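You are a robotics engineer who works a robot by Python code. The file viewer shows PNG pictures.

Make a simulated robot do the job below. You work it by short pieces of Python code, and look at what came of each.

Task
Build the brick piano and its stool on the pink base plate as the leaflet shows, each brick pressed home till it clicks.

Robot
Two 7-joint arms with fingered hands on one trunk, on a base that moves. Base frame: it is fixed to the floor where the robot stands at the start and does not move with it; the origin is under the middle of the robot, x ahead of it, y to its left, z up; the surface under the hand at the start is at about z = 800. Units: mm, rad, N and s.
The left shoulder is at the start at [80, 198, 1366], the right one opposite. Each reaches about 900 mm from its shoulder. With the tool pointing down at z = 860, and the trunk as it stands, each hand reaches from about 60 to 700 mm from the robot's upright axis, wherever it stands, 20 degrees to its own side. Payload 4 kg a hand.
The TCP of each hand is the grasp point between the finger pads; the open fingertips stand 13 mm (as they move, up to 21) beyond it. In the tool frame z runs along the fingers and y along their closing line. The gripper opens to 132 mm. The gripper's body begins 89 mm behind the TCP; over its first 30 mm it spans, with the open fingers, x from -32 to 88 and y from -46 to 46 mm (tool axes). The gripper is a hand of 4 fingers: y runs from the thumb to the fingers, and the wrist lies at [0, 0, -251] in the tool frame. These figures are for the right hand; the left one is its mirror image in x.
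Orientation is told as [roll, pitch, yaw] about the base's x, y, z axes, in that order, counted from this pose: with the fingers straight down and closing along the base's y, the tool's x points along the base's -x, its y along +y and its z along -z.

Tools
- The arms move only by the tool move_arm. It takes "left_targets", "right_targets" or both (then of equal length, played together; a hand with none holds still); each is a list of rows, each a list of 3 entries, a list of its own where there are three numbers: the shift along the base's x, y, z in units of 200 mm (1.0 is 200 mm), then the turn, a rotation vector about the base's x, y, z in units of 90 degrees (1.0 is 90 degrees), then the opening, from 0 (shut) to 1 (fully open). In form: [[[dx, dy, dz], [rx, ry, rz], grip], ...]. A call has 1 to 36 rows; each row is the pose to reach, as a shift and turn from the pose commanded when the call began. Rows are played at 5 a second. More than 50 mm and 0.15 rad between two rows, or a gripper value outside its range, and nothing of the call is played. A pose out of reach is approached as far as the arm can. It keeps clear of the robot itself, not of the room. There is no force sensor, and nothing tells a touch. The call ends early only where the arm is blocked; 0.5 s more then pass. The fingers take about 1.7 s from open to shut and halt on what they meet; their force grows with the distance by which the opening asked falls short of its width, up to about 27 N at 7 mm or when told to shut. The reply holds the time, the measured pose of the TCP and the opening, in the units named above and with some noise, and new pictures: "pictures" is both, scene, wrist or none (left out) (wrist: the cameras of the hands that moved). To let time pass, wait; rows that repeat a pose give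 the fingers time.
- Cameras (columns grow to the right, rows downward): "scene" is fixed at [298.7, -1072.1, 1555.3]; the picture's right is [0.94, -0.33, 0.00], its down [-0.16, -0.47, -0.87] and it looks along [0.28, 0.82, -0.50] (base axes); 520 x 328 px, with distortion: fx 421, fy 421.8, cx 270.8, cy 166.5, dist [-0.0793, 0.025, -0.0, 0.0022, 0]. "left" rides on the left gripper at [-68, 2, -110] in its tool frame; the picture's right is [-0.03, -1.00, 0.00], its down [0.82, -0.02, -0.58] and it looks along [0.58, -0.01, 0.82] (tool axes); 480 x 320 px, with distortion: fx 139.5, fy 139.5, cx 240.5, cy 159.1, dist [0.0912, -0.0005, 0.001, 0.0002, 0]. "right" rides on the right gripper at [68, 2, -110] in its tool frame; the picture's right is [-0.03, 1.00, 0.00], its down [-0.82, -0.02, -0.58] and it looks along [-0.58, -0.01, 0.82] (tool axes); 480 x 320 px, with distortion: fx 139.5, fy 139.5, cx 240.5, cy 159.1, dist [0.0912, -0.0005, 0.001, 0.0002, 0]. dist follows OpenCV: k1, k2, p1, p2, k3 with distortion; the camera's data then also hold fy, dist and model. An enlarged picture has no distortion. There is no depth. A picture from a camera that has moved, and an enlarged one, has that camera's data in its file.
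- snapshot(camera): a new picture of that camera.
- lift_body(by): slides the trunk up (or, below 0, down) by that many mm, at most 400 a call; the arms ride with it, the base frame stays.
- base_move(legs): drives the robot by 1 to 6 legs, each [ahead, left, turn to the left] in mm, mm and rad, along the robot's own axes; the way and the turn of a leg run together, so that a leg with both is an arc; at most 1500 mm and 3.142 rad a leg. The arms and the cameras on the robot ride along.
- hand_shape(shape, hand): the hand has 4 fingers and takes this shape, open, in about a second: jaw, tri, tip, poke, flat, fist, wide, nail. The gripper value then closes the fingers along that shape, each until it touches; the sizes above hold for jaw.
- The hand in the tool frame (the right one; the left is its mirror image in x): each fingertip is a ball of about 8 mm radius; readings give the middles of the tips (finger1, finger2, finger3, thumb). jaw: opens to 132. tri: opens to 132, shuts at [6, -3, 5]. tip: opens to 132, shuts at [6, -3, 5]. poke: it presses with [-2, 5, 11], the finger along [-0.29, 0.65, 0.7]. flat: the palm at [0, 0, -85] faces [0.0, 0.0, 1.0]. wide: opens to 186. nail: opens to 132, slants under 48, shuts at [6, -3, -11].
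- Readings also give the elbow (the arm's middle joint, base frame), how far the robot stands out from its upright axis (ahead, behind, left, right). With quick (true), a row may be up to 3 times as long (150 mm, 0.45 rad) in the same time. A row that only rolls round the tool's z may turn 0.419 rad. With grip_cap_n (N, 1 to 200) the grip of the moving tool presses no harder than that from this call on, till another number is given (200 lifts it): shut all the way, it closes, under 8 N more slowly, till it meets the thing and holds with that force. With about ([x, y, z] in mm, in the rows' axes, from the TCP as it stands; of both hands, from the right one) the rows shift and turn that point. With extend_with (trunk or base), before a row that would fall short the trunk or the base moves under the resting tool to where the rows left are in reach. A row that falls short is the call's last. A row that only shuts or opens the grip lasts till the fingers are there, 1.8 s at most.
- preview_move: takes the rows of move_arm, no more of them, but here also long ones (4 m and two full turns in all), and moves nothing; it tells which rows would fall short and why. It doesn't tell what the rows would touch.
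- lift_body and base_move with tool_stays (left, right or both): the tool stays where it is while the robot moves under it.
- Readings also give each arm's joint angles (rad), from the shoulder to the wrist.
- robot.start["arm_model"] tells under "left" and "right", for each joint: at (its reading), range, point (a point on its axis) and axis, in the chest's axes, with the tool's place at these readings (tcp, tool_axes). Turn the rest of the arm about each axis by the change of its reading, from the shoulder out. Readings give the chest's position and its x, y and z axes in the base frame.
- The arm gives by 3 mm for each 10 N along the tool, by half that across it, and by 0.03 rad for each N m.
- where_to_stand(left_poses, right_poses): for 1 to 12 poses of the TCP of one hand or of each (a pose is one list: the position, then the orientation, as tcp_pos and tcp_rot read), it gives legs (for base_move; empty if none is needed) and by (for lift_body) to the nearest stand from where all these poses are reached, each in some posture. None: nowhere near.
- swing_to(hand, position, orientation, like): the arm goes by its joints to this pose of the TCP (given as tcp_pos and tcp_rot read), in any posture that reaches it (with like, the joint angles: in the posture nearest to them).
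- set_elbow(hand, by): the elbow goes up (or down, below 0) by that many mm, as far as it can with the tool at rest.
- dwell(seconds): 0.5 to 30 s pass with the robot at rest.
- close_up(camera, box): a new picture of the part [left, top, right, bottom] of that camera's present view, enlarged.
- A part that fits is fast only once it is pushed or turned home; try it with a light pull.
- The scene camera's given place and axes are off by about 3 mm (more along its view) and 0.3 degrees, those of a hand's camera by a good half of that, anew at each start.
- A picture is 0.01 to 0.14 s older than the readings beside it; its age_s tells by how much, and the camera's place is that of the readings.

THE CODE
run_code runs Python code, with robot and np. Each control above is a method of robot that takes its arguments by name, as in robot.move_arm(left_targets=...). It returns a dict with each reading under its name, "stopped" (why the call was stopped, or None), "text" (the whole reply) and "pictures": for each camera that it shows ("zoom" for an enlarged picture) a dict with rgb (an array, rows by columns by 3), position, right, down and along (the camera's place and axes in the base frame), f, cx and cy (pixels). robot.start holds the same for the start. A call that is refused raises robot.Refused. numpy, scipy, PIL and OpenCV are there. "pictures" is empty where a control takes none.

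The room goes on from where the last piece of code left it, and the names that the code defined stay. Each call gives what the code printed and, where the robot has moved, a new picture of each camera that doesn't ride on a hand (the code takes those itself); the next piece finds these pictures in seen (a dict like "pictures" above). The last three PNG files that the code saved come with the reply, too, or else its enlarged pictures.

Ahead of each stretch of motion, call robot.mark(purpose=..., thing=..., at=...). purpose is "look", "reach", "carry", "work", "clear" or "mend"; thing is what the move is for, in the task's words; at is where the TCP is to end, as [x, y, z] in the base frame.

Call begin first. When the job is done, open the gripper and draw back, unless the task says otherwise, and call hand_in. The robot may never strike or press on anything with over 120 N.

Request:
begin()

```text
The code runs in /workdir/runs/start0.
clock: 0.0
left_tcp_pos: [341.4, 185.1, 1012.1]
left_tcp_rot: [0.002, 0.001, -0.001]
left_width: 132.0
left_shape: jaw
left_fingertips: [[-17.4, 74.0, 5.1], [18.6, 73.9, 5.0], [17.9, -74.3, 4.8], [-17.5, -73.4, 5.0]]
left_joint angles: [-0.045, -1.1, 1.641, 1.463, 2.014, 2.674, -2.651]
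left_elbow: [48.6, 199.2, 1162.9]
right_tcp_pos: [569.9, -189.0, 1012.8]
right_tcp_rot: [-0.002, -0.001, -0.001]
right_width: 132.1
right_shape: jaw
right_fingertips: [[17.9, 72.9, 4.9], [-17.5, 74.0, 5.1], [-17.3, -74.0, 4.9], [18.1, -74.4, 5.5]]
right_joint angles: [-0.016, 0.225, 0.817, 1.014, 1.861, 2.847, 0.305]
right_elbow: [282.8, -193.3, 1150.6]
trunk travel left (down, up): [-775.0, 65.0]
robot x, y, heading: [-1.2, -3.2, 0.001]
stands out: [625.0, 275.0, 275.0, 275.0]
chest position: [2.7, -0.1, 1370.2]
chest axes: [[1.0, 0.0, -0.0018], [0.0, 1.0, 0.0], [0.0018, 0.0, 1.0]]
at 0 s; pictures: scene
```

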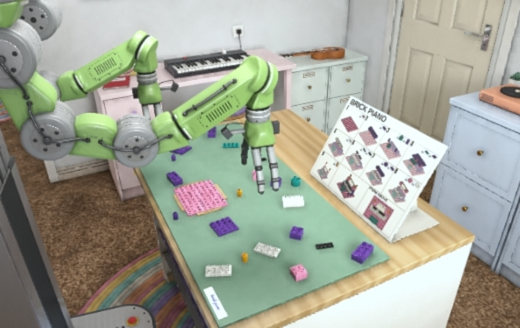

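```python
from PIL import Image
print(robot.start.keys())
print(robot.start['text'])
print(robot.start['arm_model'])
def save(p,name,scale=1):
    im=Image.fromarray(p['rgb'])
    if scale!=1: im=im.resize((int(im.width*scale),int(im.height*scale)),Image.LANCZOS)
    im.save(name)
r=robot.close_up(camera='scene',box=[305,90,455,245])
print(r['text']); print({k:(v if k!='rgb' else v.shape) for k,v in r['pictures']['zoom'].items()})
save(r['pictures']['zoom'],'leaf.png')
```

```text
dict_keys(['stopped', 'text', 'clock', 'left_tcp_pos', 'left_tcp_rot', 'left_width', 'left_shape', 'left_fingertips', 'left_joint angles', 'left_elbow', 'right_tcp_pos', 'right_tcp_rot', 'right_width', 'right_shape', 'right_fingertips', 'right_joint angles', 'right_elbow', 'trunk travel left (down, up)', 'robot x, y, heading', 'stands out', 'chest position', 'chest axes', 'pictures', 'arm_model'])
clock: 0.0
left_tcp_pos: [341.4, 185.1, 1012.1]
left_tcp_rot: [0.002, 0.001, -0.001]
left_width: 132.0
left_shape: jaw
left_fingertips: [[-17.4, 74.0, 5.1], [18.6, 73.9, 5.0], [17.9, -74.3, 4.8], [-17.5, -73.4, 5.0]]
left_joint angles: [-0.045, -1.1, 1.641, 1.463, 2.014, 2.674, -2.651]
left_elbow: [48.6, 199.2, 1162.9]
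right_tcp_pos: [569.9, -189.0, 1012.8]
right_tcp_rot: [-0.002, -0.001, -0.001]
right_width: 132.1
right_shape: jaw
right_fingertips: [[17.9, 72.9, 4.9], [-17.5, 74.0, 5.1], [-17.3, -74.0, 4.9], [18.1, -74.4, 5.5]]
right_joint angles: [-0.016, 0.225, 0.817, 1.014, 1.861, 2.847, 0.305]
right_elbow: [282.8, -193.3, 1150.6]
trunk travel left (down, up): [-775.0, 65.0]
robot x, y, heading: [-1.2, -3.2, 0.001]
stands out: [625.0, 275.0, 275.0, 275.0]
chest position: [2.7, -0.1, 1370.2]
chest axes: [[1.0, 0.0, -0.0018], [0.0, 1.0, 0.0], [0.0018, 0.0, 1.0]]
{'left': {'at': [-0.04608, -1.09938, 1.64096, 1.46276, 2.01481, 2.67454, -2.6515], 'range': [[-1.8675, 1.8675], [-1.15192, 2.16421], [-0.45379, 1.65806], [0.03491, 2.56563], [-2.86234, 2.86234], [-2.86234, 2.86234], [-3.00197, 3.00197]], 'point': [[77.4, 197.5, 95.3], [77.6, 197.5, -4.7], [-71.7, 204.4, -81.3], [45.8, 199.0, -206.4], [149.4, 194.2, -197.9], [337.4, 185.5, -110.4], [337.5, 185.5, -180.4]], 'axis': [[-0.0018, 0.0, 1.0], [-0.0461, -0.9989, -0.0001], [-0.0461, -0.9989, -0.0001], [-0.0461, -0.9989, -0.0001], [-0.9058, 0.0419, -0.4217], [-0.7653, 0.4076, 0.4981], [-0.0026, 0.0, 1.0]], 'slides': [False, False, False, False, False, False, False], 'tcp': [338.0, 185.5, -361.7], 'tool_axes': [[-1.0, -0.0001, -0.0026], [-0.0001, 1.0, 0.0], [0.0026, 0.0, -1.0]]}, 'right': {'at': [-0.01641, 0.22585, 0.81751, 1.01473, 1.85982, 2.84663, 0.30526], 'range': [[-1.8675, 1.8675], [-1.15192, 2.16421], [-0.45379, 1.65806], [0.03491, 2.56563], [-2.86234, 2.86234], [-2.86234, 2.86234], [-3.00197, 3.00197]], 'point': [[77.4, -197.5, 95.3], [77.6, -197.5, -4.7], [115.5, -196.9, -168.3], [278.8, -194.3, -221.4], [381.9, -192.6, -207.3], [565.0, -189.6, -109.8], [565.3, -189.5, -179.8]], 'axis': [[0.0018, 0.0, -1.0], [0.0164, -0.9999, 0.0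], [0.0164, -0.9999, 0.0], [0.0164, -0.9999, 0.0], [0.8826, 0.0145, 0.4699], [0.8274, 0.2603, -0.4977], [0.003, 0.0003, -1.0]], 'slides': [False, False, False, False, False, False, False], 'tcp': [565.8, -189.5, -361.2], 'tool_axes': [[-1.0, 0.0001, -0.003], [0.0001, 1.0, 0.0003], [0.003, 0.0003, -1.0]]}}
2.08 times; it has an f, cx and cy of its own
{'position': array([  298.7, -1072.1,  1555.3]), 'right': array([ 0.9447, -0.328 ,  0.    ]), 'down': array([-0.1624, -0.4678, -0.8688]), 'along': array([ 0.285 ,  0.8207, -0.4952]), 'f': 877.7, 'cx': 29.6, 'cy': 161.5, 'age_s': 0.091, 'rgb': (327, 520, 3)}
at 0 s; pictures: leaf.png
```

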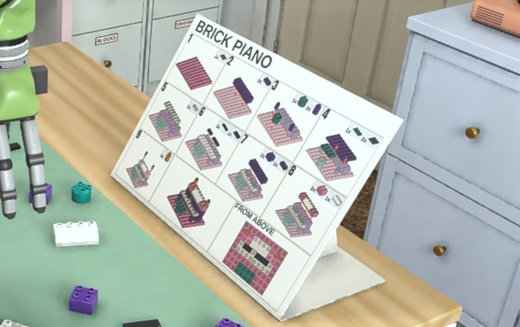

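```python
def zoom(cam,box,name=None,scale=1):
    r=robot.close_up(camera=cam,box=[float(b) for b in box]); p=r['pictures']['zoom']
    if name: save(p,name,scale)
    return p
p=zoom('scene',[325,105,412,160],'a.png',2); print(p['rgb'].shape,p['f'])
for c in ['left','right']:
    r=robot.snapshot(camera=c); save(r['pictures'][c],c+'.png',2)
    print({k:(v if k!='rgb' else v.shape) for k,v in r['pictures'][c].items()})
```

```text
(327, 520, 3) 2485.6
{'position': array([ 411.5,  187.5, 1121.7]), 'right': array([ 0.0261, -0.9997, -0.    ]), 'down': array([-0.8156, -0.0213,  0.5781]), 'along': array([-0.5779, -0.0151, -0.8159]), 'f': 139.5, 'cx': 240.5, 'cy': 159.1, 'fy': 139.5, 'dist': array([ 0.0912, -0.0005,  0.001 ,  0.0002,  0.    ]), 'model': 'radial', 'age_s': 0.039, 'rgb': (320, 480, 3)}
{'position': array([ 501.3, -187.8, 1121.5]), 'right': array([2.550e-02, 9.997e-01, 4.000e-04]), 'down': array([ 0.8165, -0.0211,  0.5769]), 'along': array([ 0.5767, -0.0144, -0.8168]), 'f': 139.5, 'cx': 240.5, 'cy': 159.1, 'fy': 139.5, 'dist': array([ 0.0912, -0.0005,  0.001 ,  0.0002,  0.    ]), 'model': 'radial', 'age_s': 0.039, 'rgb': (320, 480, 3)}
at 0 s; pictures: a.png, left.png, right.png
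```

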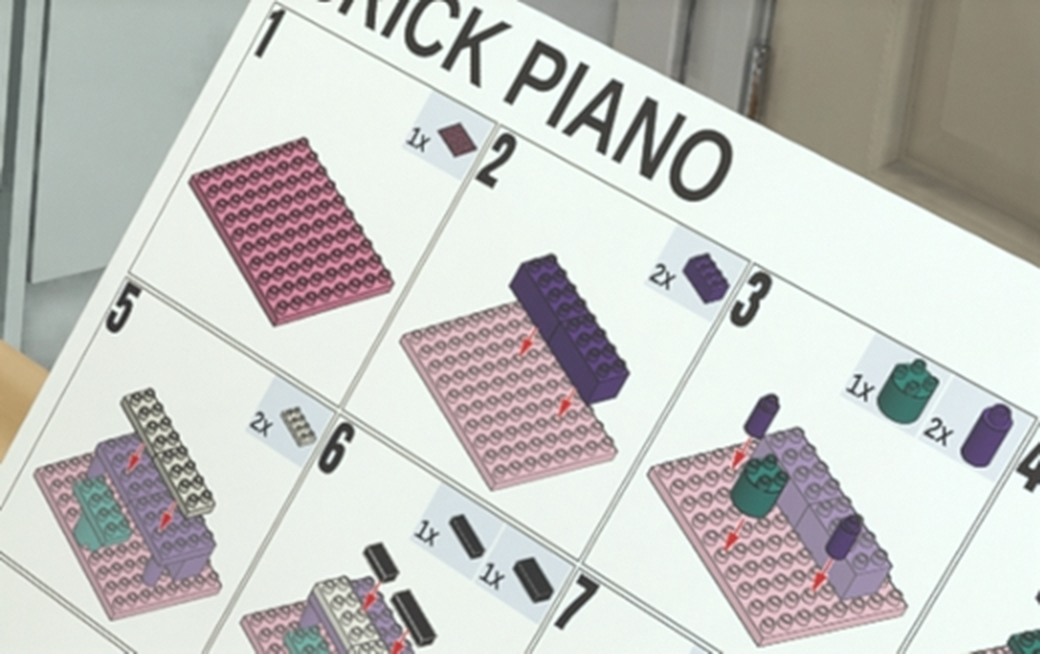

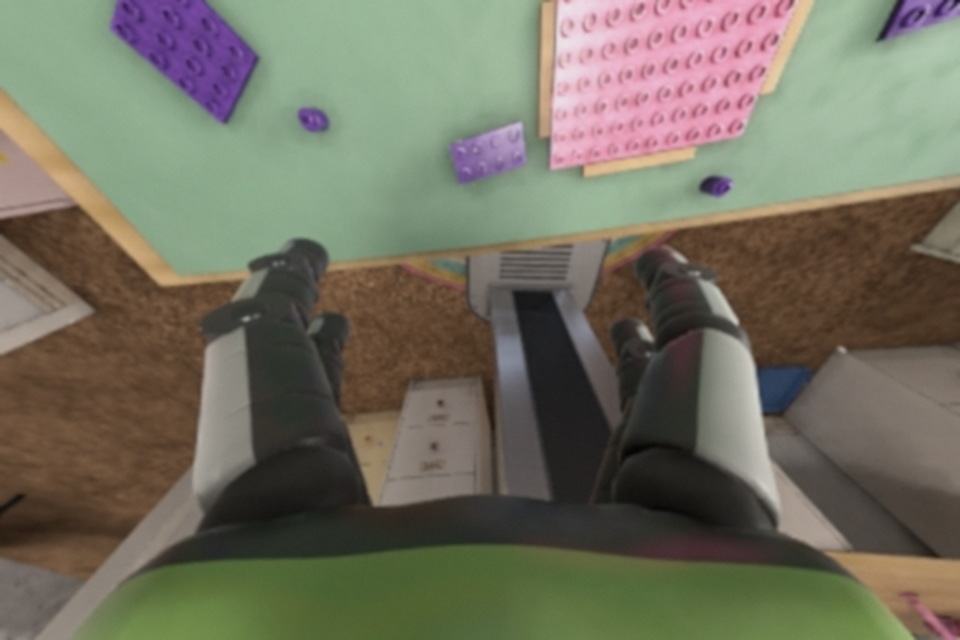

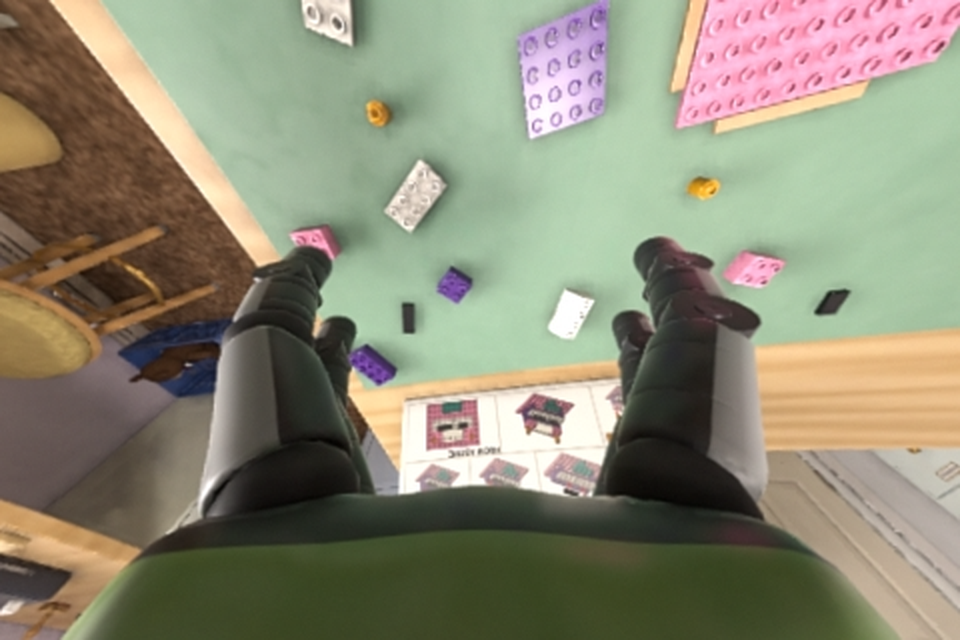

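```python
import cv2
def proj(p,P):
    P=np.asarray(P,float); d=P-p['position']
    x=d@p['right']; y=d@p['down']; z=d@p['along']
    x=x/z; y=y/z
    if 'dist' in p and p['dist'] is not None:
        k1,k2,p1,p2,k3=p['dist']; r2=x*x+y*y; f=1+k1*r2+k2*r2*r2+k3*r2**3
        x,y=x*f+2*p1*x*y+p2*(r2+2*x*x), y*f+p1*(r2+2*y*y)+2*p2*x*y
    return np.stack([p['f']*x+p['cx'],p.get('fy',p['f'])*y+p['cy']],-1)
def ray(p,uv):
    uv=np.asarray(uv,float)
    if 'dist' in p and p['dist'] is not None:
        K=np.array([[p['f'],0,p['cx']],[0,p.get('fy',p['f']),p['cy']],[0,0,1]])
        n=cv2.undistortPointsIter(uv.reshape(-1,1,2),K,np.array(p['dist'],float),None,None,(3,100,1e-9)).reshape(uv.shape)
        x,y=n[...,0],n[...,1]
    else:
        x=(uv[...,0]-p['cx'])/p['f']; y=(uv[...,1]-p['cy'])/p['f']
    d=x[...,None]*p['right']+y[...,None]*p['down']+p['along']
    return d/np.linalg.norm(d,axis=-1,keepdims=True)
def onz(p,uv,z):
    d=ray(p,uv); t=(z-p['position'][2])/d[...,2]
    return p['position']+d*t[...,None]
sc=robot.snapshot(camera='scene')['pictures']['scene']
print({k:v for k,v in sc.items() if k!='rgb'})
def mosaic(pics,P):
    out=np.zeros(P.shape[:2]+(3,)); W=np.zeros(P.shape[:2])
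    for p in pics:
        uv=proj(p,P).astype(np.float32); h,w=p['rgb'].shape[:2]
        m=np.clip(np.minimum(np.minimum(uv[...,0],w-1-uv[...,0]),np.minimum(uv[...,1],h-1-uv[...,1])),0,40)
        m=m*(((P-p['position'])@p['along'])>0)
        out+=cv2.remap(p['rgb'],uv[...,0],uv[...,1],cv2.INTER_CUBIC)*m[...,None]; W+=m
    return np.clip(out/np.maximum(W,1e-6)[...,None],0,255).astype(np.uint8)
def tiles(x0,y0,x1,y1,cam='scene',w=86,h=54):
    ps=[]
    for y in np.arange(y0,y1-h*0.25,h*0.7):
        for x in np.arange(x0,x1-w*0.25,w*0.7):
            ps.append(zoom(cam,[x,y,x+w,y+h]))
    return ps
z0=zoom('scene',[305,90,455,245])
c=ray(z0,np.array([[196,13],[403,120],[281,320],[111,176]]))
# parallelogram depths
A=np.stack([c[0],-c[1],c[2],-c[3]],1); s=np.linalg.svd(A)[2][-1]; s/=s[0]
C=c*s[:,None]; k=(803-sc['position'][2])/C[2:,2].mean(); C=C*k+sc['position']; print(C, np.linalg.norm(C[1]-C[0]),np.linalg.norm(C[3]-C[0]))
lp=tiles(300,88,455,245)
Wd,Hd=2800,int(2800*np.linalg.norm(C[3]-C[0])/np.linalg.norm(C[1]-C[0]))
u,v=np.meshgrid(np.linspace(0,1,Wd),np.linspace(0,1,Hd))
P=C[0]+u[...,None]*(C[1]-C[0])+v[...,None]*(C[3]-C[0])
L=mosaic(lp,P); Image.fromarray(L).resize((1600,int(1600*Hd/Wd)),Image.LANCZOS).save('leaf.png'); print(L.shape)
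```

```text
{'position': array([  298.7, -1072.1,  1555.3]), 'right': array([ 0.9447, -0.328 ,  0.    ]), 'down': array([-0.1624, -0.4678, -0.8688]), 'along': array([ 0.285 ,  0.8207, -0.4952]), 'f': 421.0, 'cx': 270.8, 'cy': 166.5, 'fy': 421.8, 'dist': array([-0.0793,  0.025 , -0.    ,  0.0022,  0.    ]), 'model': 'radial', 'age_s': 0.091}
[[ 983.70482427   95.16630081 1070.08275225]
 [1048.52611612 -312.88707095 1065.06070301]
 [ 907.8612669  -328.65574612  800.48897538]
 [ 843.03997505   79.39762564  805.51102462]] 413.20040544437967 300.0557447895466
(2033, 2800, 3)
at 0 s; pictures: leaf.png
```

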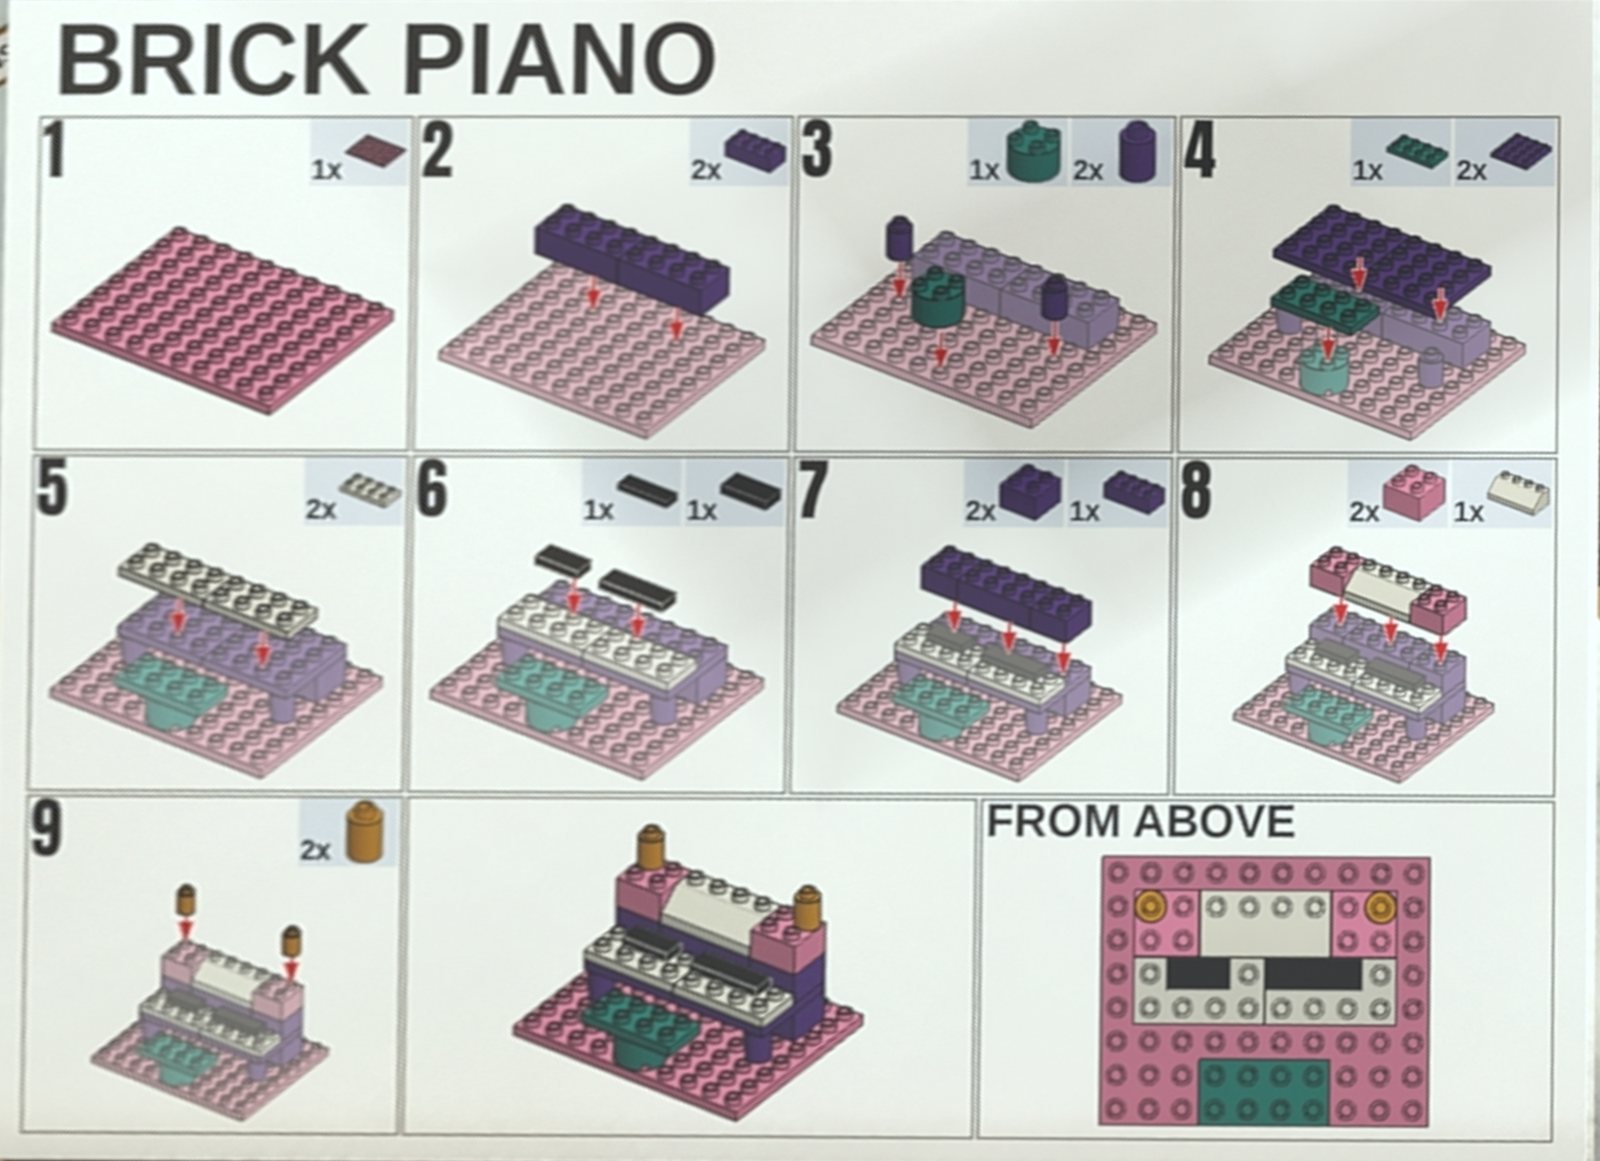

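```python
k=2800/1600
def cr(b,n,s=1.3):
    im=Image.fromarray(L).crop([int(x*k) for x in b]); im.resize((int(im.width*s),int(im.height*s)),Image.LANCZOS).save(n)
cr([790,110,1565,455],'a.png',1.35); cr([790,455,1565,800],'b.png',1.35); cr([480,800,1500,1140],'c.png',1.1)
```

```text
at 0 s; pictures: a.png, b.png, c.png
```

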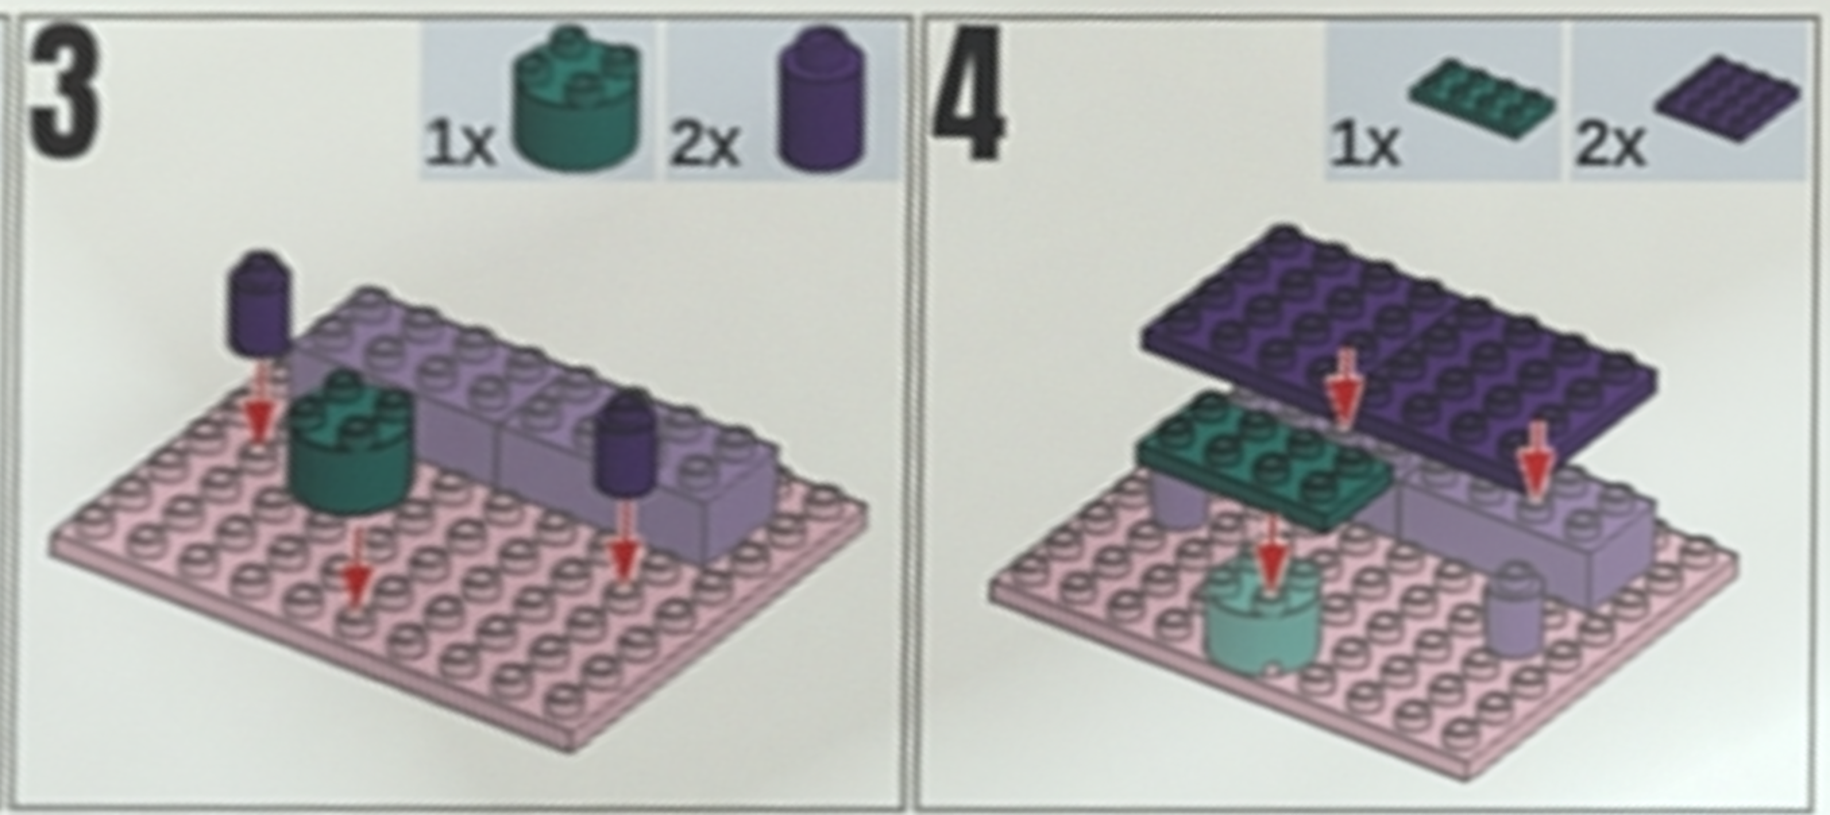

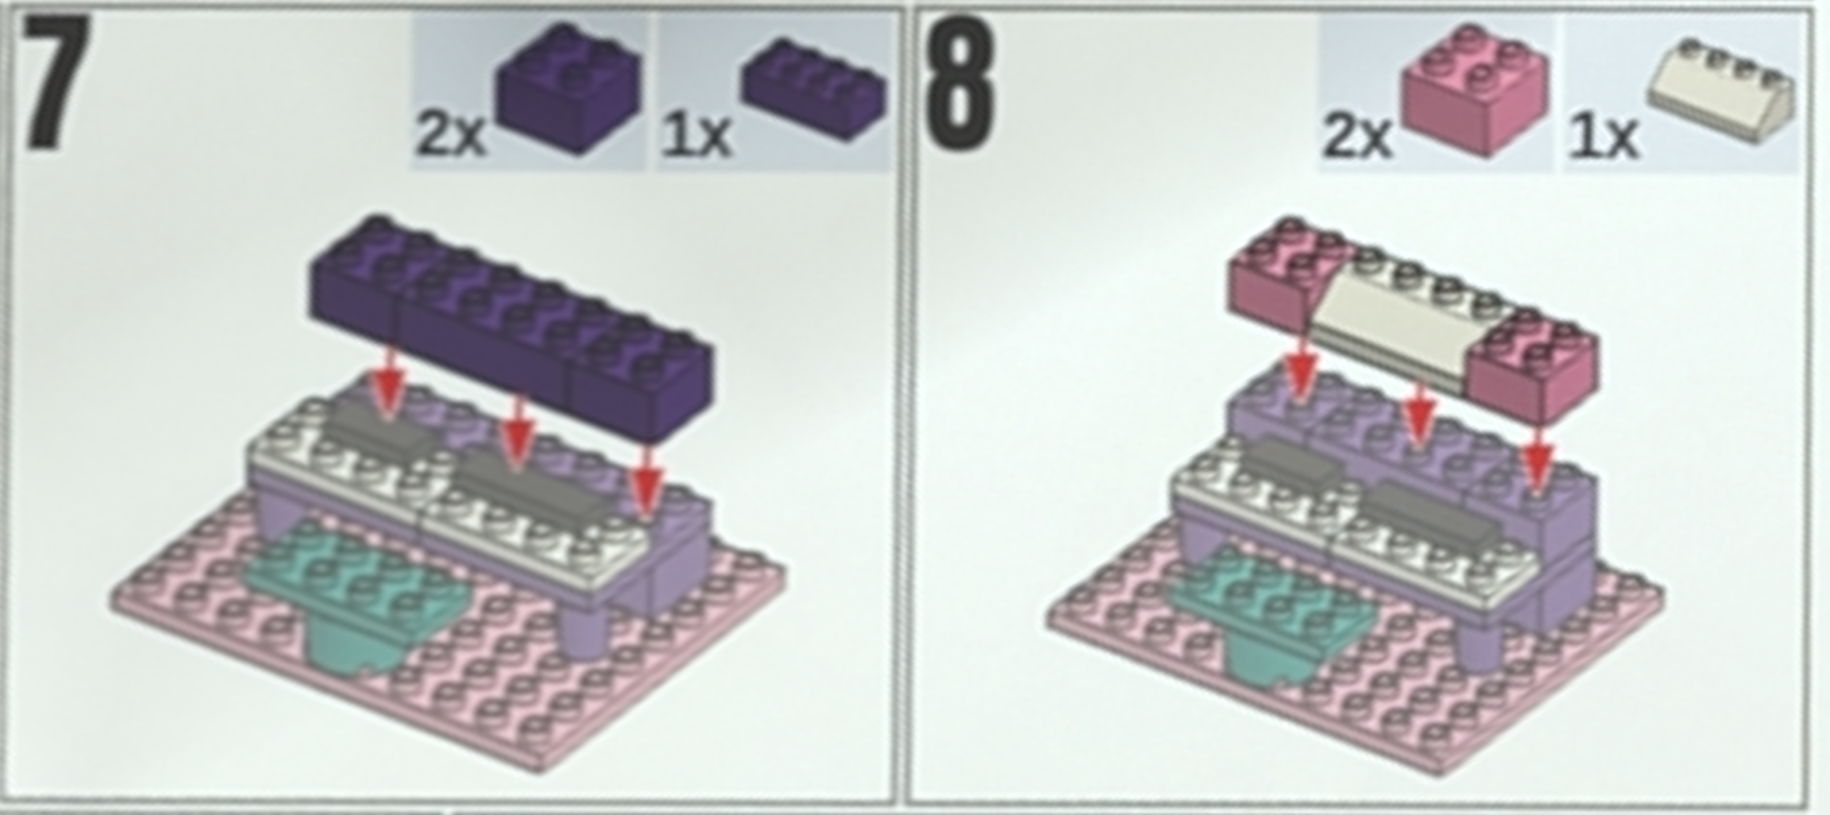

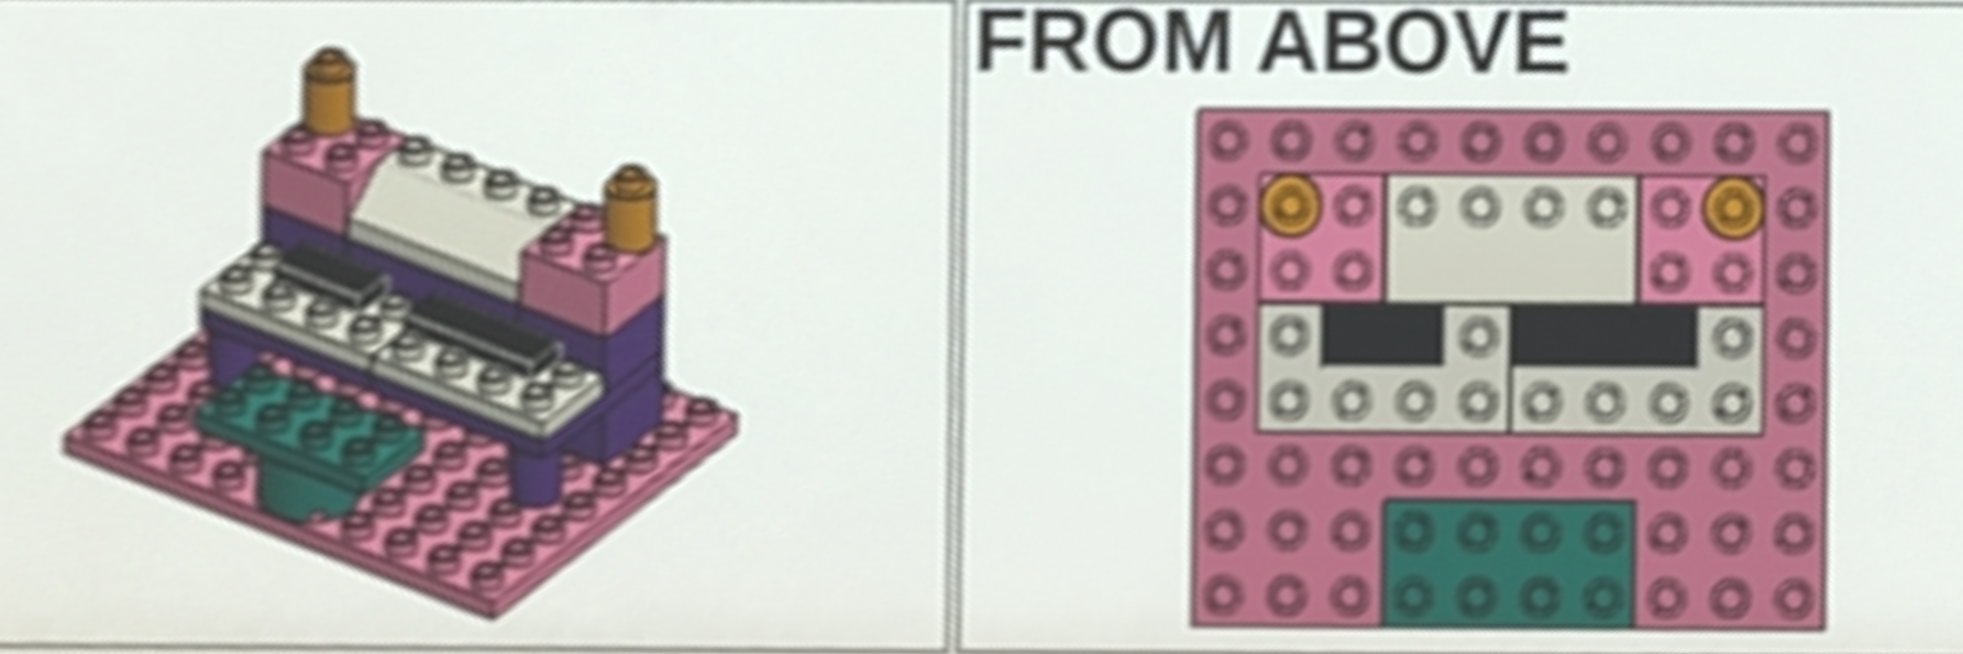

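```python
tp=tiles(130,110,400,320)
def topview(pics,x0,x1,y0,y1,z,s):
    # picture up = +x, picture left=+y
    X,Y=np.meshgrid(np.arange(x1,x0,-1/s),np.arange(y1,y0,-1/s),indexing='ij')
    return mosaic(pics,np.stack([X,Y,np.full_like(X,z)],-1))
def grid(img,x0,x1,y0,y1,s,step=50):
    img=img.copy()
    for x in np.arange(np.ceil(x0/step)*step,x1,step):
        r=int((x1-x)*s); cv2.line(img,(0,r),(12,r),(255,0,0),1); cv2.putText(img,str(int(x)),(14,r+4),0,0.45,(255,0,0),1)
        for y in np.arange(np.ceil(y0/step)*step,y1,step):
            cv2.drawMarker(img,(int((y1-y)*s),r),(255,0,0),0,5)
    for y in np.arange(np.ceil(y0/step)*step,y1,step):
        c=int((y1-y)*s); cv2.putText(img,str(int(y)),(c-12,14),0,0.45,(255,0,0),1)
    return img
T=topview(tp,200,900,-520,560,800,1.6)
Image.fromarray(grid(T,200,900,-520,560,1.6)).save('top.png')
# perspective mosaic
u,v=np.meshgrid(np.arange(130,400,1/6),np.arange(110,320,1/6))
M=mosaic(tp,sc['position']+1000*ray(sc,np.stack([u,v],-1)))
Image.fromarray(M).save('persp.png')
```

```text
Traceback (most recent call last):
  File "code5", line 2, in <module>
    tp=tiles(130,110,400,320)
  File "code3", line 38, in tiles
    ps.append(zoom(cam,[x,y,x+w,y+h]))
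              ~~~~^^^^^^^^^^^^^^^^^^^
  File "code2", line 3, in zoom
    r=robot.close_up(camera=cam,box=[float(b) for b in box]); p=r['pictures']['zoom']
Refused: 353.00000000000006 is not a number from 0 to 328
at 0 s; pictures: 042_zoom.png, 043_zoom.png, 044_zoom.png
```

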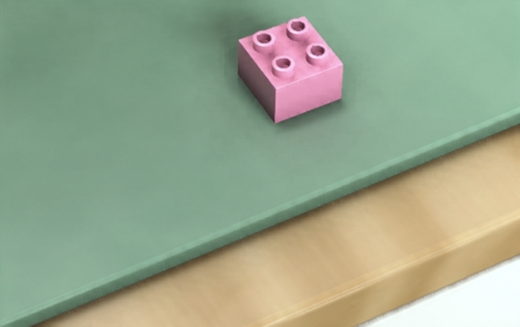

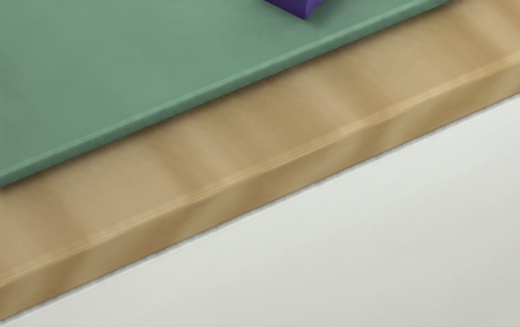

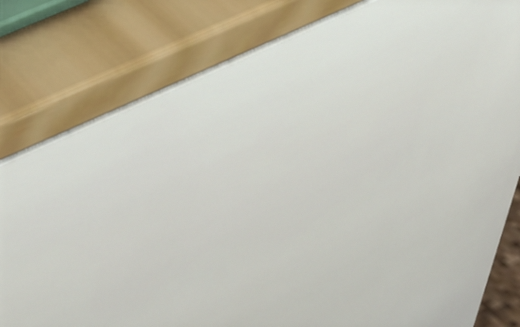

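```python
tp=tiles(130,110,400,300)
def topview(pics,x0,x1,y0,y1,z,s):
    X,Y=np.meshgrid(np.arange(x1,x0,-1/s),np.arange(y1,y0,-1/s),indexing='ij')
    return mosaic(pics,np.stack([X,Y,np.full_like(X,z)],-1))
def grid(img,x0,x1,y0,y1,s,step=50):
    img=img.copy()
    for x in np.arange(np.ceil(x0/step)*step,x1,step):
        r=int((x1-x)*s); cv2.line(img,(0,r),(12,r),(255,0,0),1); cv2.putText(img,str(int(x)),(14,r+4),0,0.45,(255,0,0),1)
        for y in np.arange(np.ceil(y0/step)*step,y1,step):
            cv2.drawMarker(img,(int((y1-y)*s),r),(255,0,0),0,5)
    for y in np.arange(np.ceil(y0/step)*step,y1,step):
        c=int((y1-y)*s); cv2.putText(img,str(int(y)),(c-12,14),0,0.45,(255,0,0),1)
    return img
T=topview(tp,200,900,-520,560,800,1.6)
Image.fromarray(grid(T,200,900,-520,560,1.6)).save('top.png')
u,v=np.meshgrid(np.arange(130,400,1/6),np.arange(110,310,1/6))
M=mosaic(tp,sc['position']+1000*ray(sc,np.stack([u,v],-1)))
Image.fromarray(M).save('persp.png')
```

```text
at 0 s; pictures: top.png, persp.png
```

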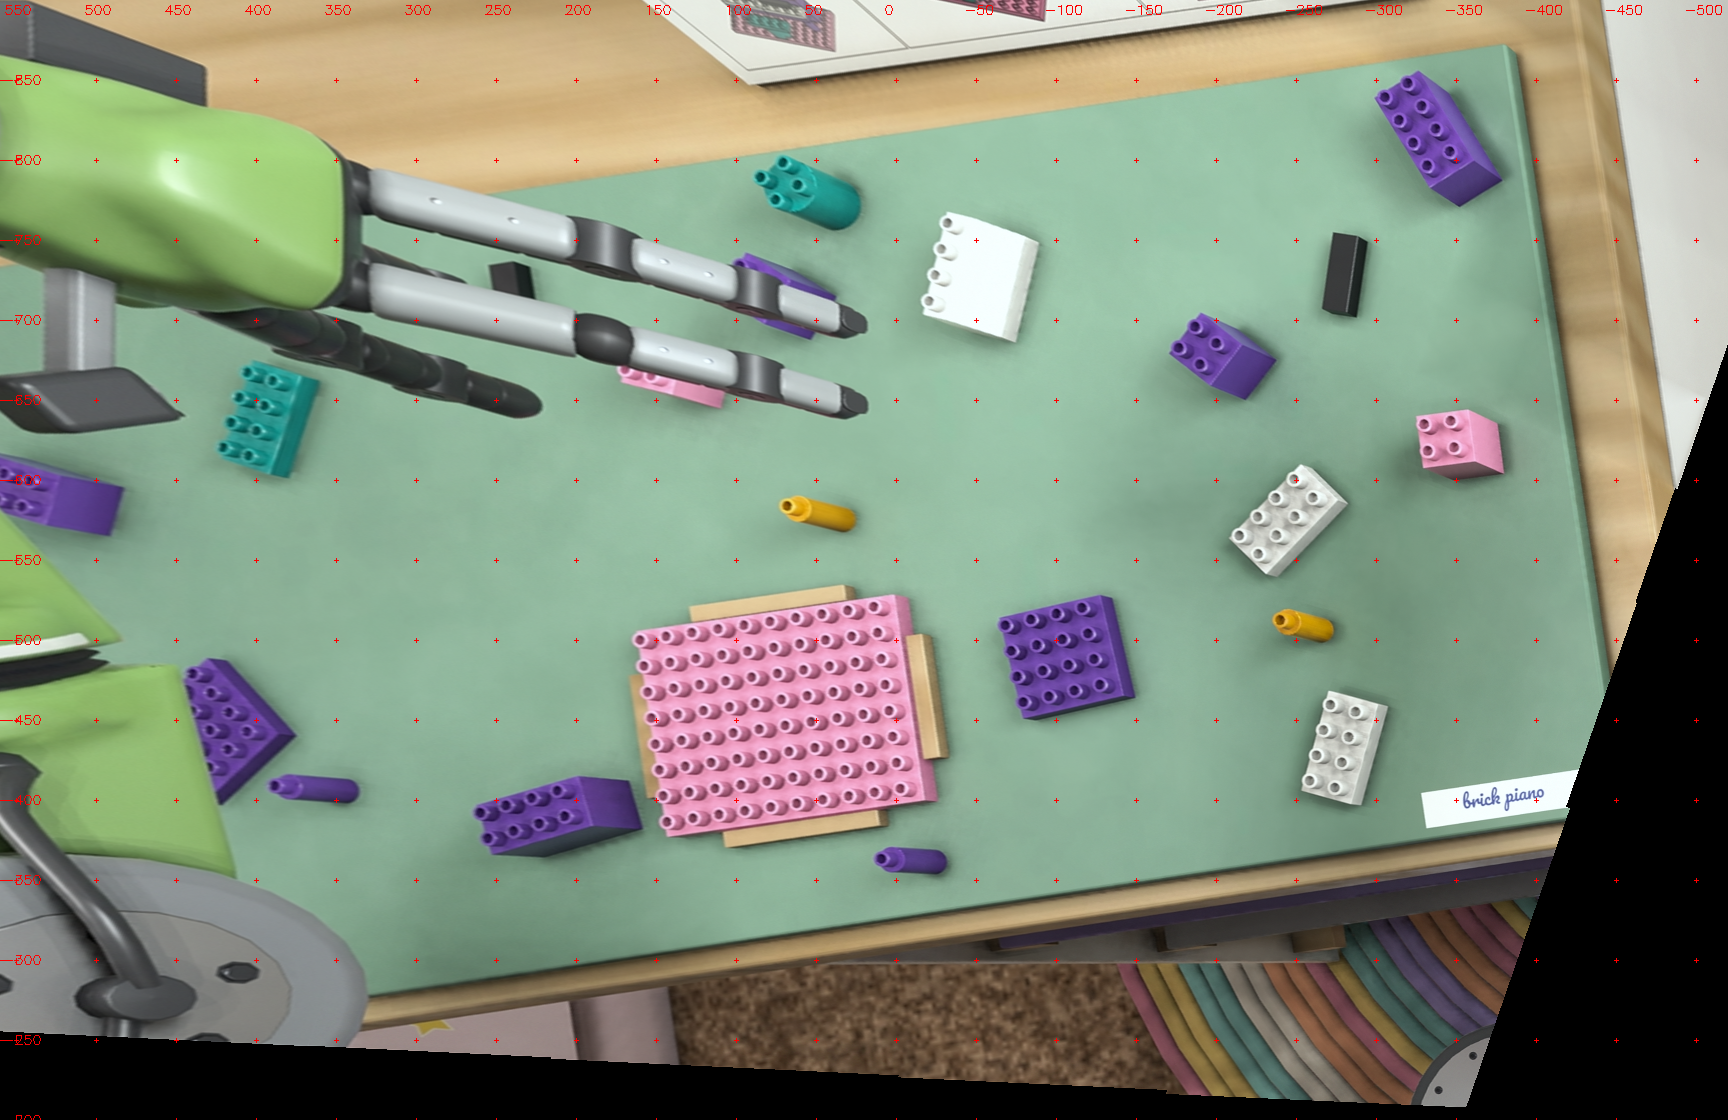

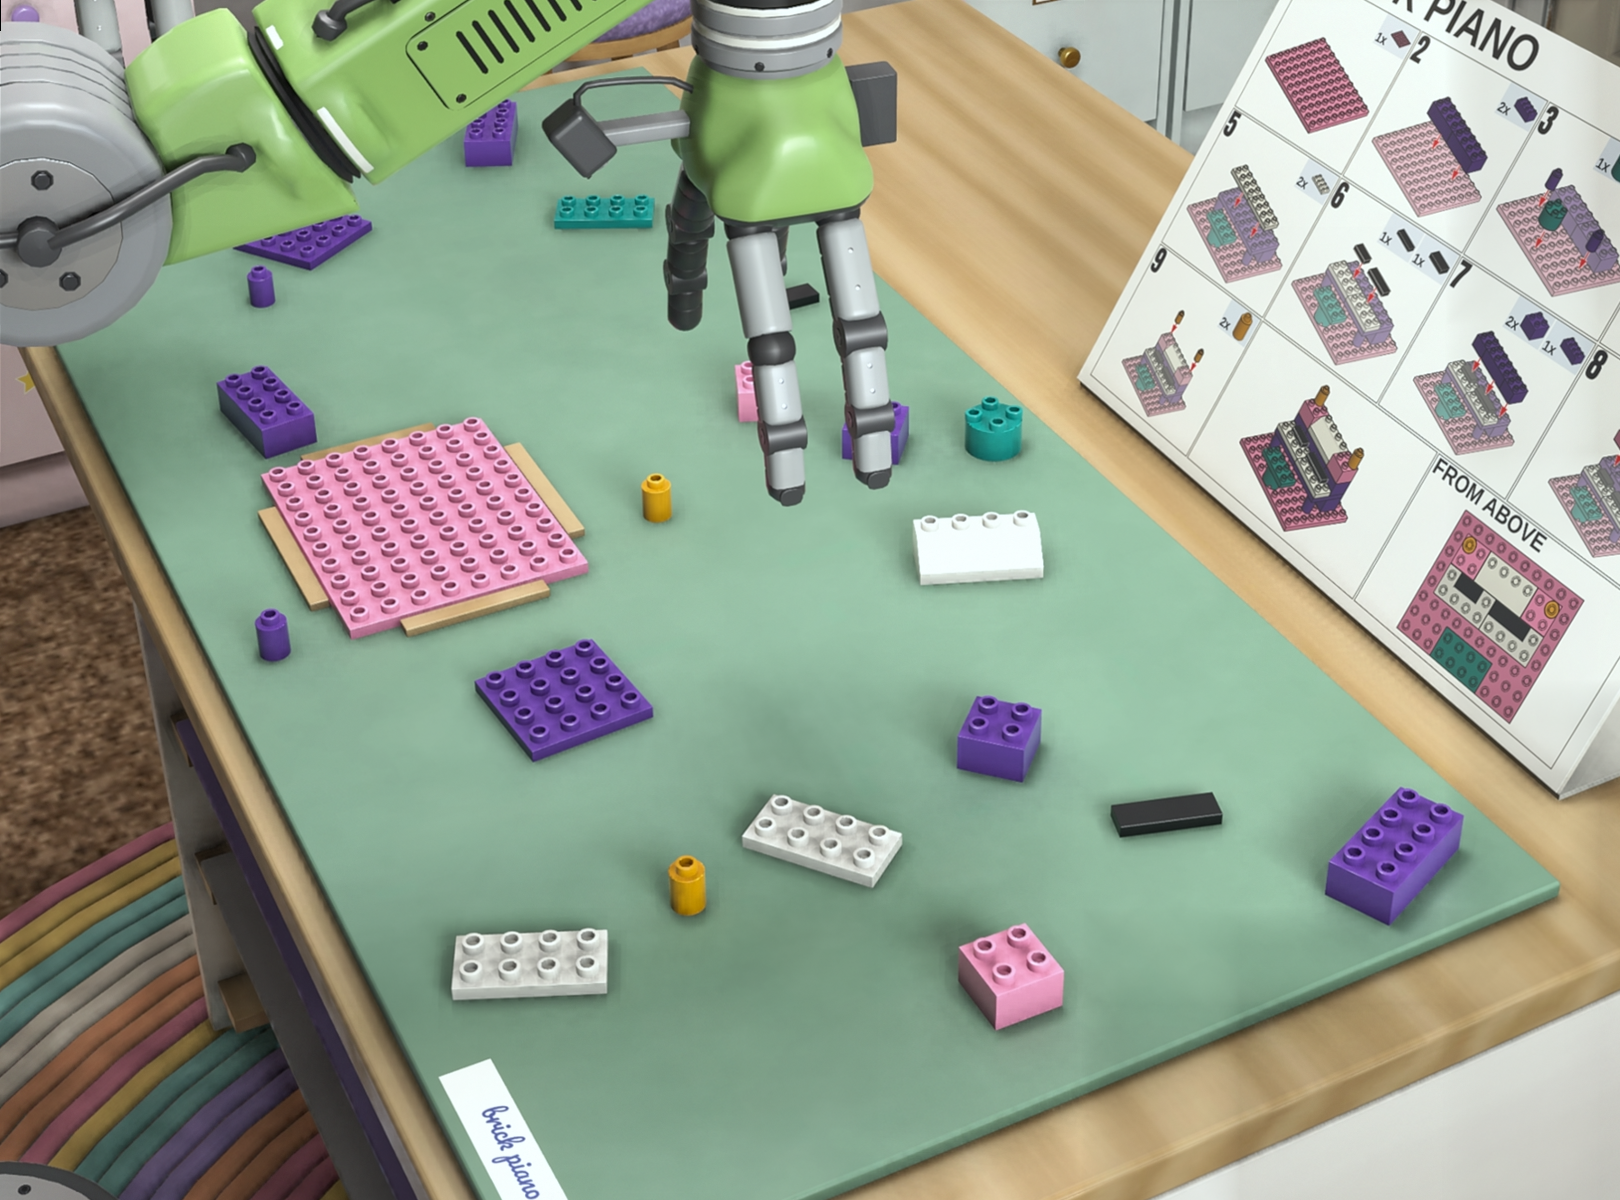

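```python
zoom('scene',[20,170,270,328],'a.png',2)
zoom('left',[170,90,370,220],'b.png',2)
for nm,h,P in [('C','r',[805,-347,806,0,0,0.5]),('C2','r',[805,-347,806,0,0,0.5-np.pi]),('round','l',[772,40,806,0,0,0]),('round','r',[772,40,806,0,0,0]),('B','l',[600,520,806,0,0,0]),('slope','r',[720,-60,806,0,0,0]),('t3','r',[728,-283,806,0,0,0])]:
    r=robot.where_to_stand(**{('left_poses' if h=='l' else 'right_poses'):[P]})
    print(nm,h,r['text'])
```

```text
C r legs: [[75.0, -300.0, 0.0], [0.0, 0.0, 1.047]]
by: -300.0
C2 r legs: [[75.0, -300.0, 0.0], [0.0, 0.0, 1.047]]
by: -300.0
round l legs: [[75.0, -75.0, 0.0], [0.0, 0.0, -0.524]]
by: -300.0
round r legs: [[75.0, 0.0, 0.0], [0.0, 0.0, 1.047]]
by: -200.0
B l legs: [[75.0, 75.0, 0.0]]
by: -200.0
slope r legs: [[75.0, 75.0, 0.0], [0.0, 0.0, 0.262]]
by: -300.0
t3 r legs: [[75.0, 0.0, 0.0], [0.0, 0.0, 0.524]]
by: -200.0
at 0 s; pictures: scene, a.png, b.png
```

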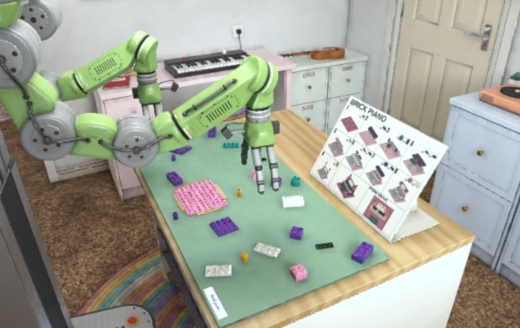

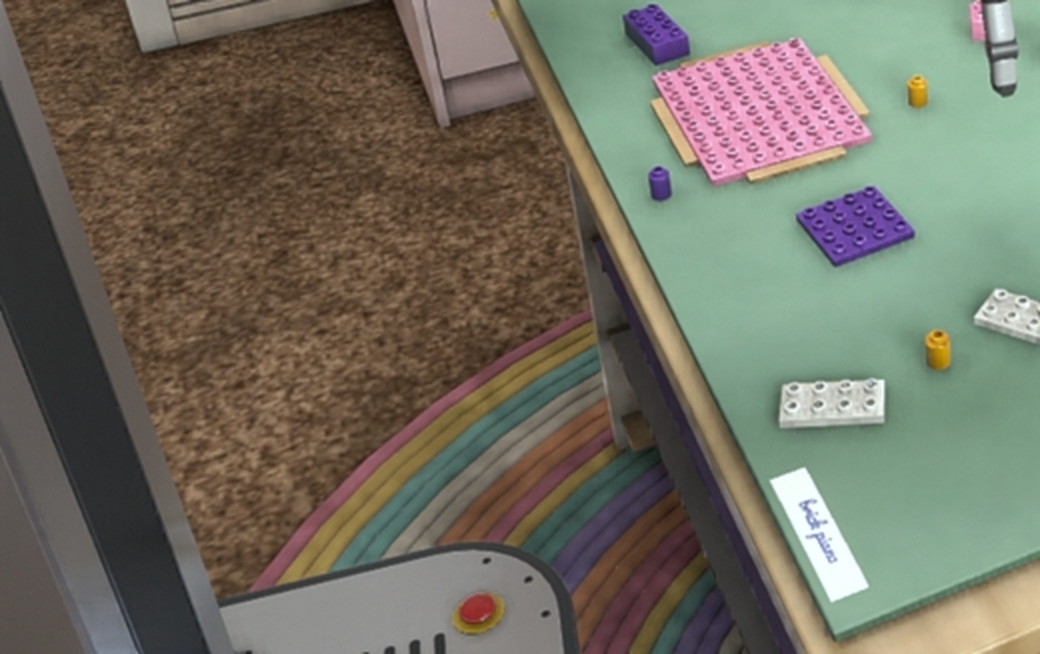

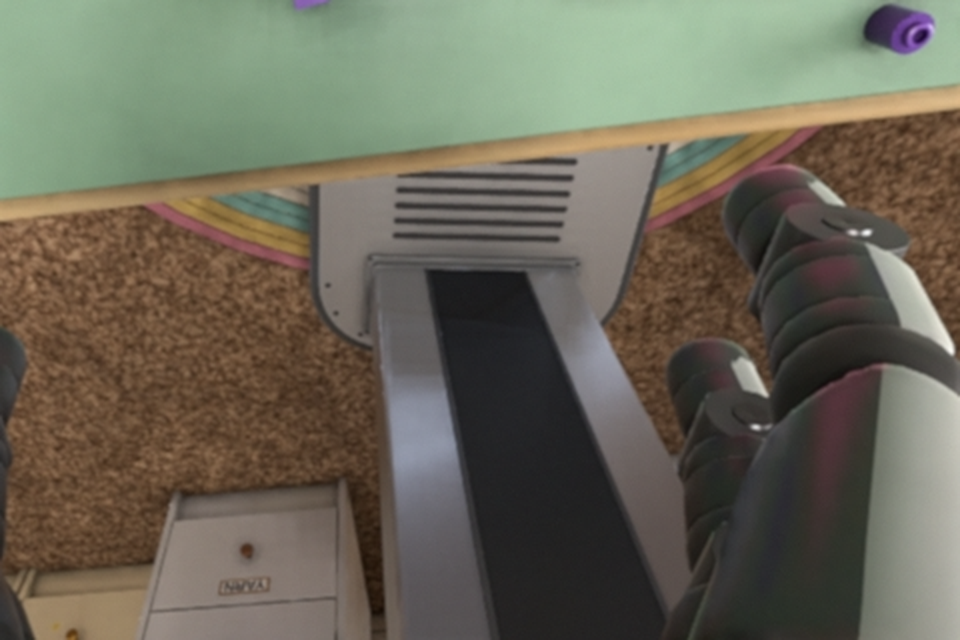

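```python
za=zoom('scene',[20,170,270,328])
print(onz(za,np.array([620,447])/2,0), onz(za,np.array([650,447])/2,0))
print('table edge',onz(za,np.array([[495,0],[580,195],[790,650]])/2,796))
print('base',[onz(za,np.array([[572,620],[480,545],[230,600]])/2,z) for z in (200,250,300)])
tq=[zoom('scene',[140,y,226,y+54]) for y in (200,237,274)]
u,v=np.meshgrid(np.arange(140,226,1/8),np.arange(200,328,1/8))
M=mosaic(tq,sc['position']+1000*ray(sc,np.stack([u,v],-1)))
Image.fromarray((255*(M/255.)**0.6).astype(np.uint8)).save('a.png')
```

```text
[304.42669578 570.43677838   0.        ] [340.1838483  558.02188897   0.        ]
table edge [[ 261.87062458  323.51142453  796.        ]
 [ 304.44893821    1.08474913  796.        ]
 [ 369.92122478 -451.79629325  796.        ]]
base [array([[231.17955663, 139.78980052, 200.        ],
       [150.98605181, 266.82450559, 200.        ],
       [-87.09447954, 275.8201485 , 200.        ]]), array([[233.6705344 ,  95.08051842, 250.        ],
       [156.43554448, 217.42863362, 250.        ],
       [-72.86167206, 226.09240746, 250.        ]]), array([[236.16151217,  50.37123633, 300.        ],
       [161.88503714, 168.03276165, 300.        ],
       [-58.62886458, 176.36466643, 300.        ]])]
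at 0 s; pictures: a.png
```

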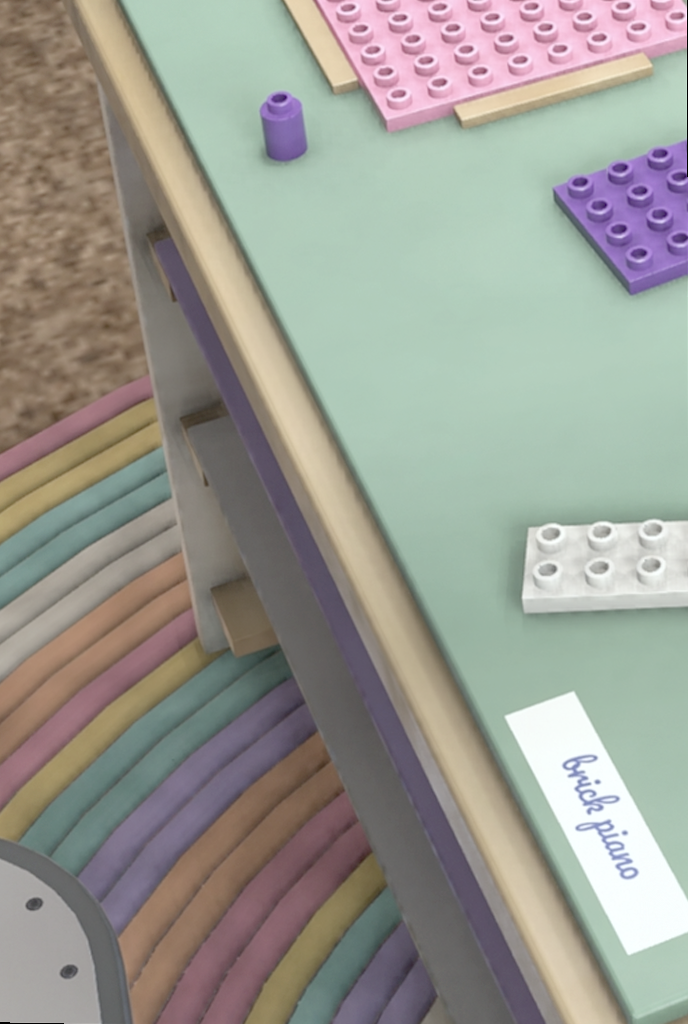

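```python
import os
print(os.cpu_count())
a=zoom('left',[265,20,345,95],'a.png',2); print(a['rgb'].shape,a['f'],a['cx'],a['cy'],a['along'])
zoom('left',[205,50,285,103],'b.png',2)
zoom('right',[135,0,215,53],'c.png',2)
```

```text
2
(320, 480, 3) 649.9 -42.3 601.5 [-0.5779 -0.0151 -0.8159]
at 0 s; pictures: a.png, b.png, c.png
```

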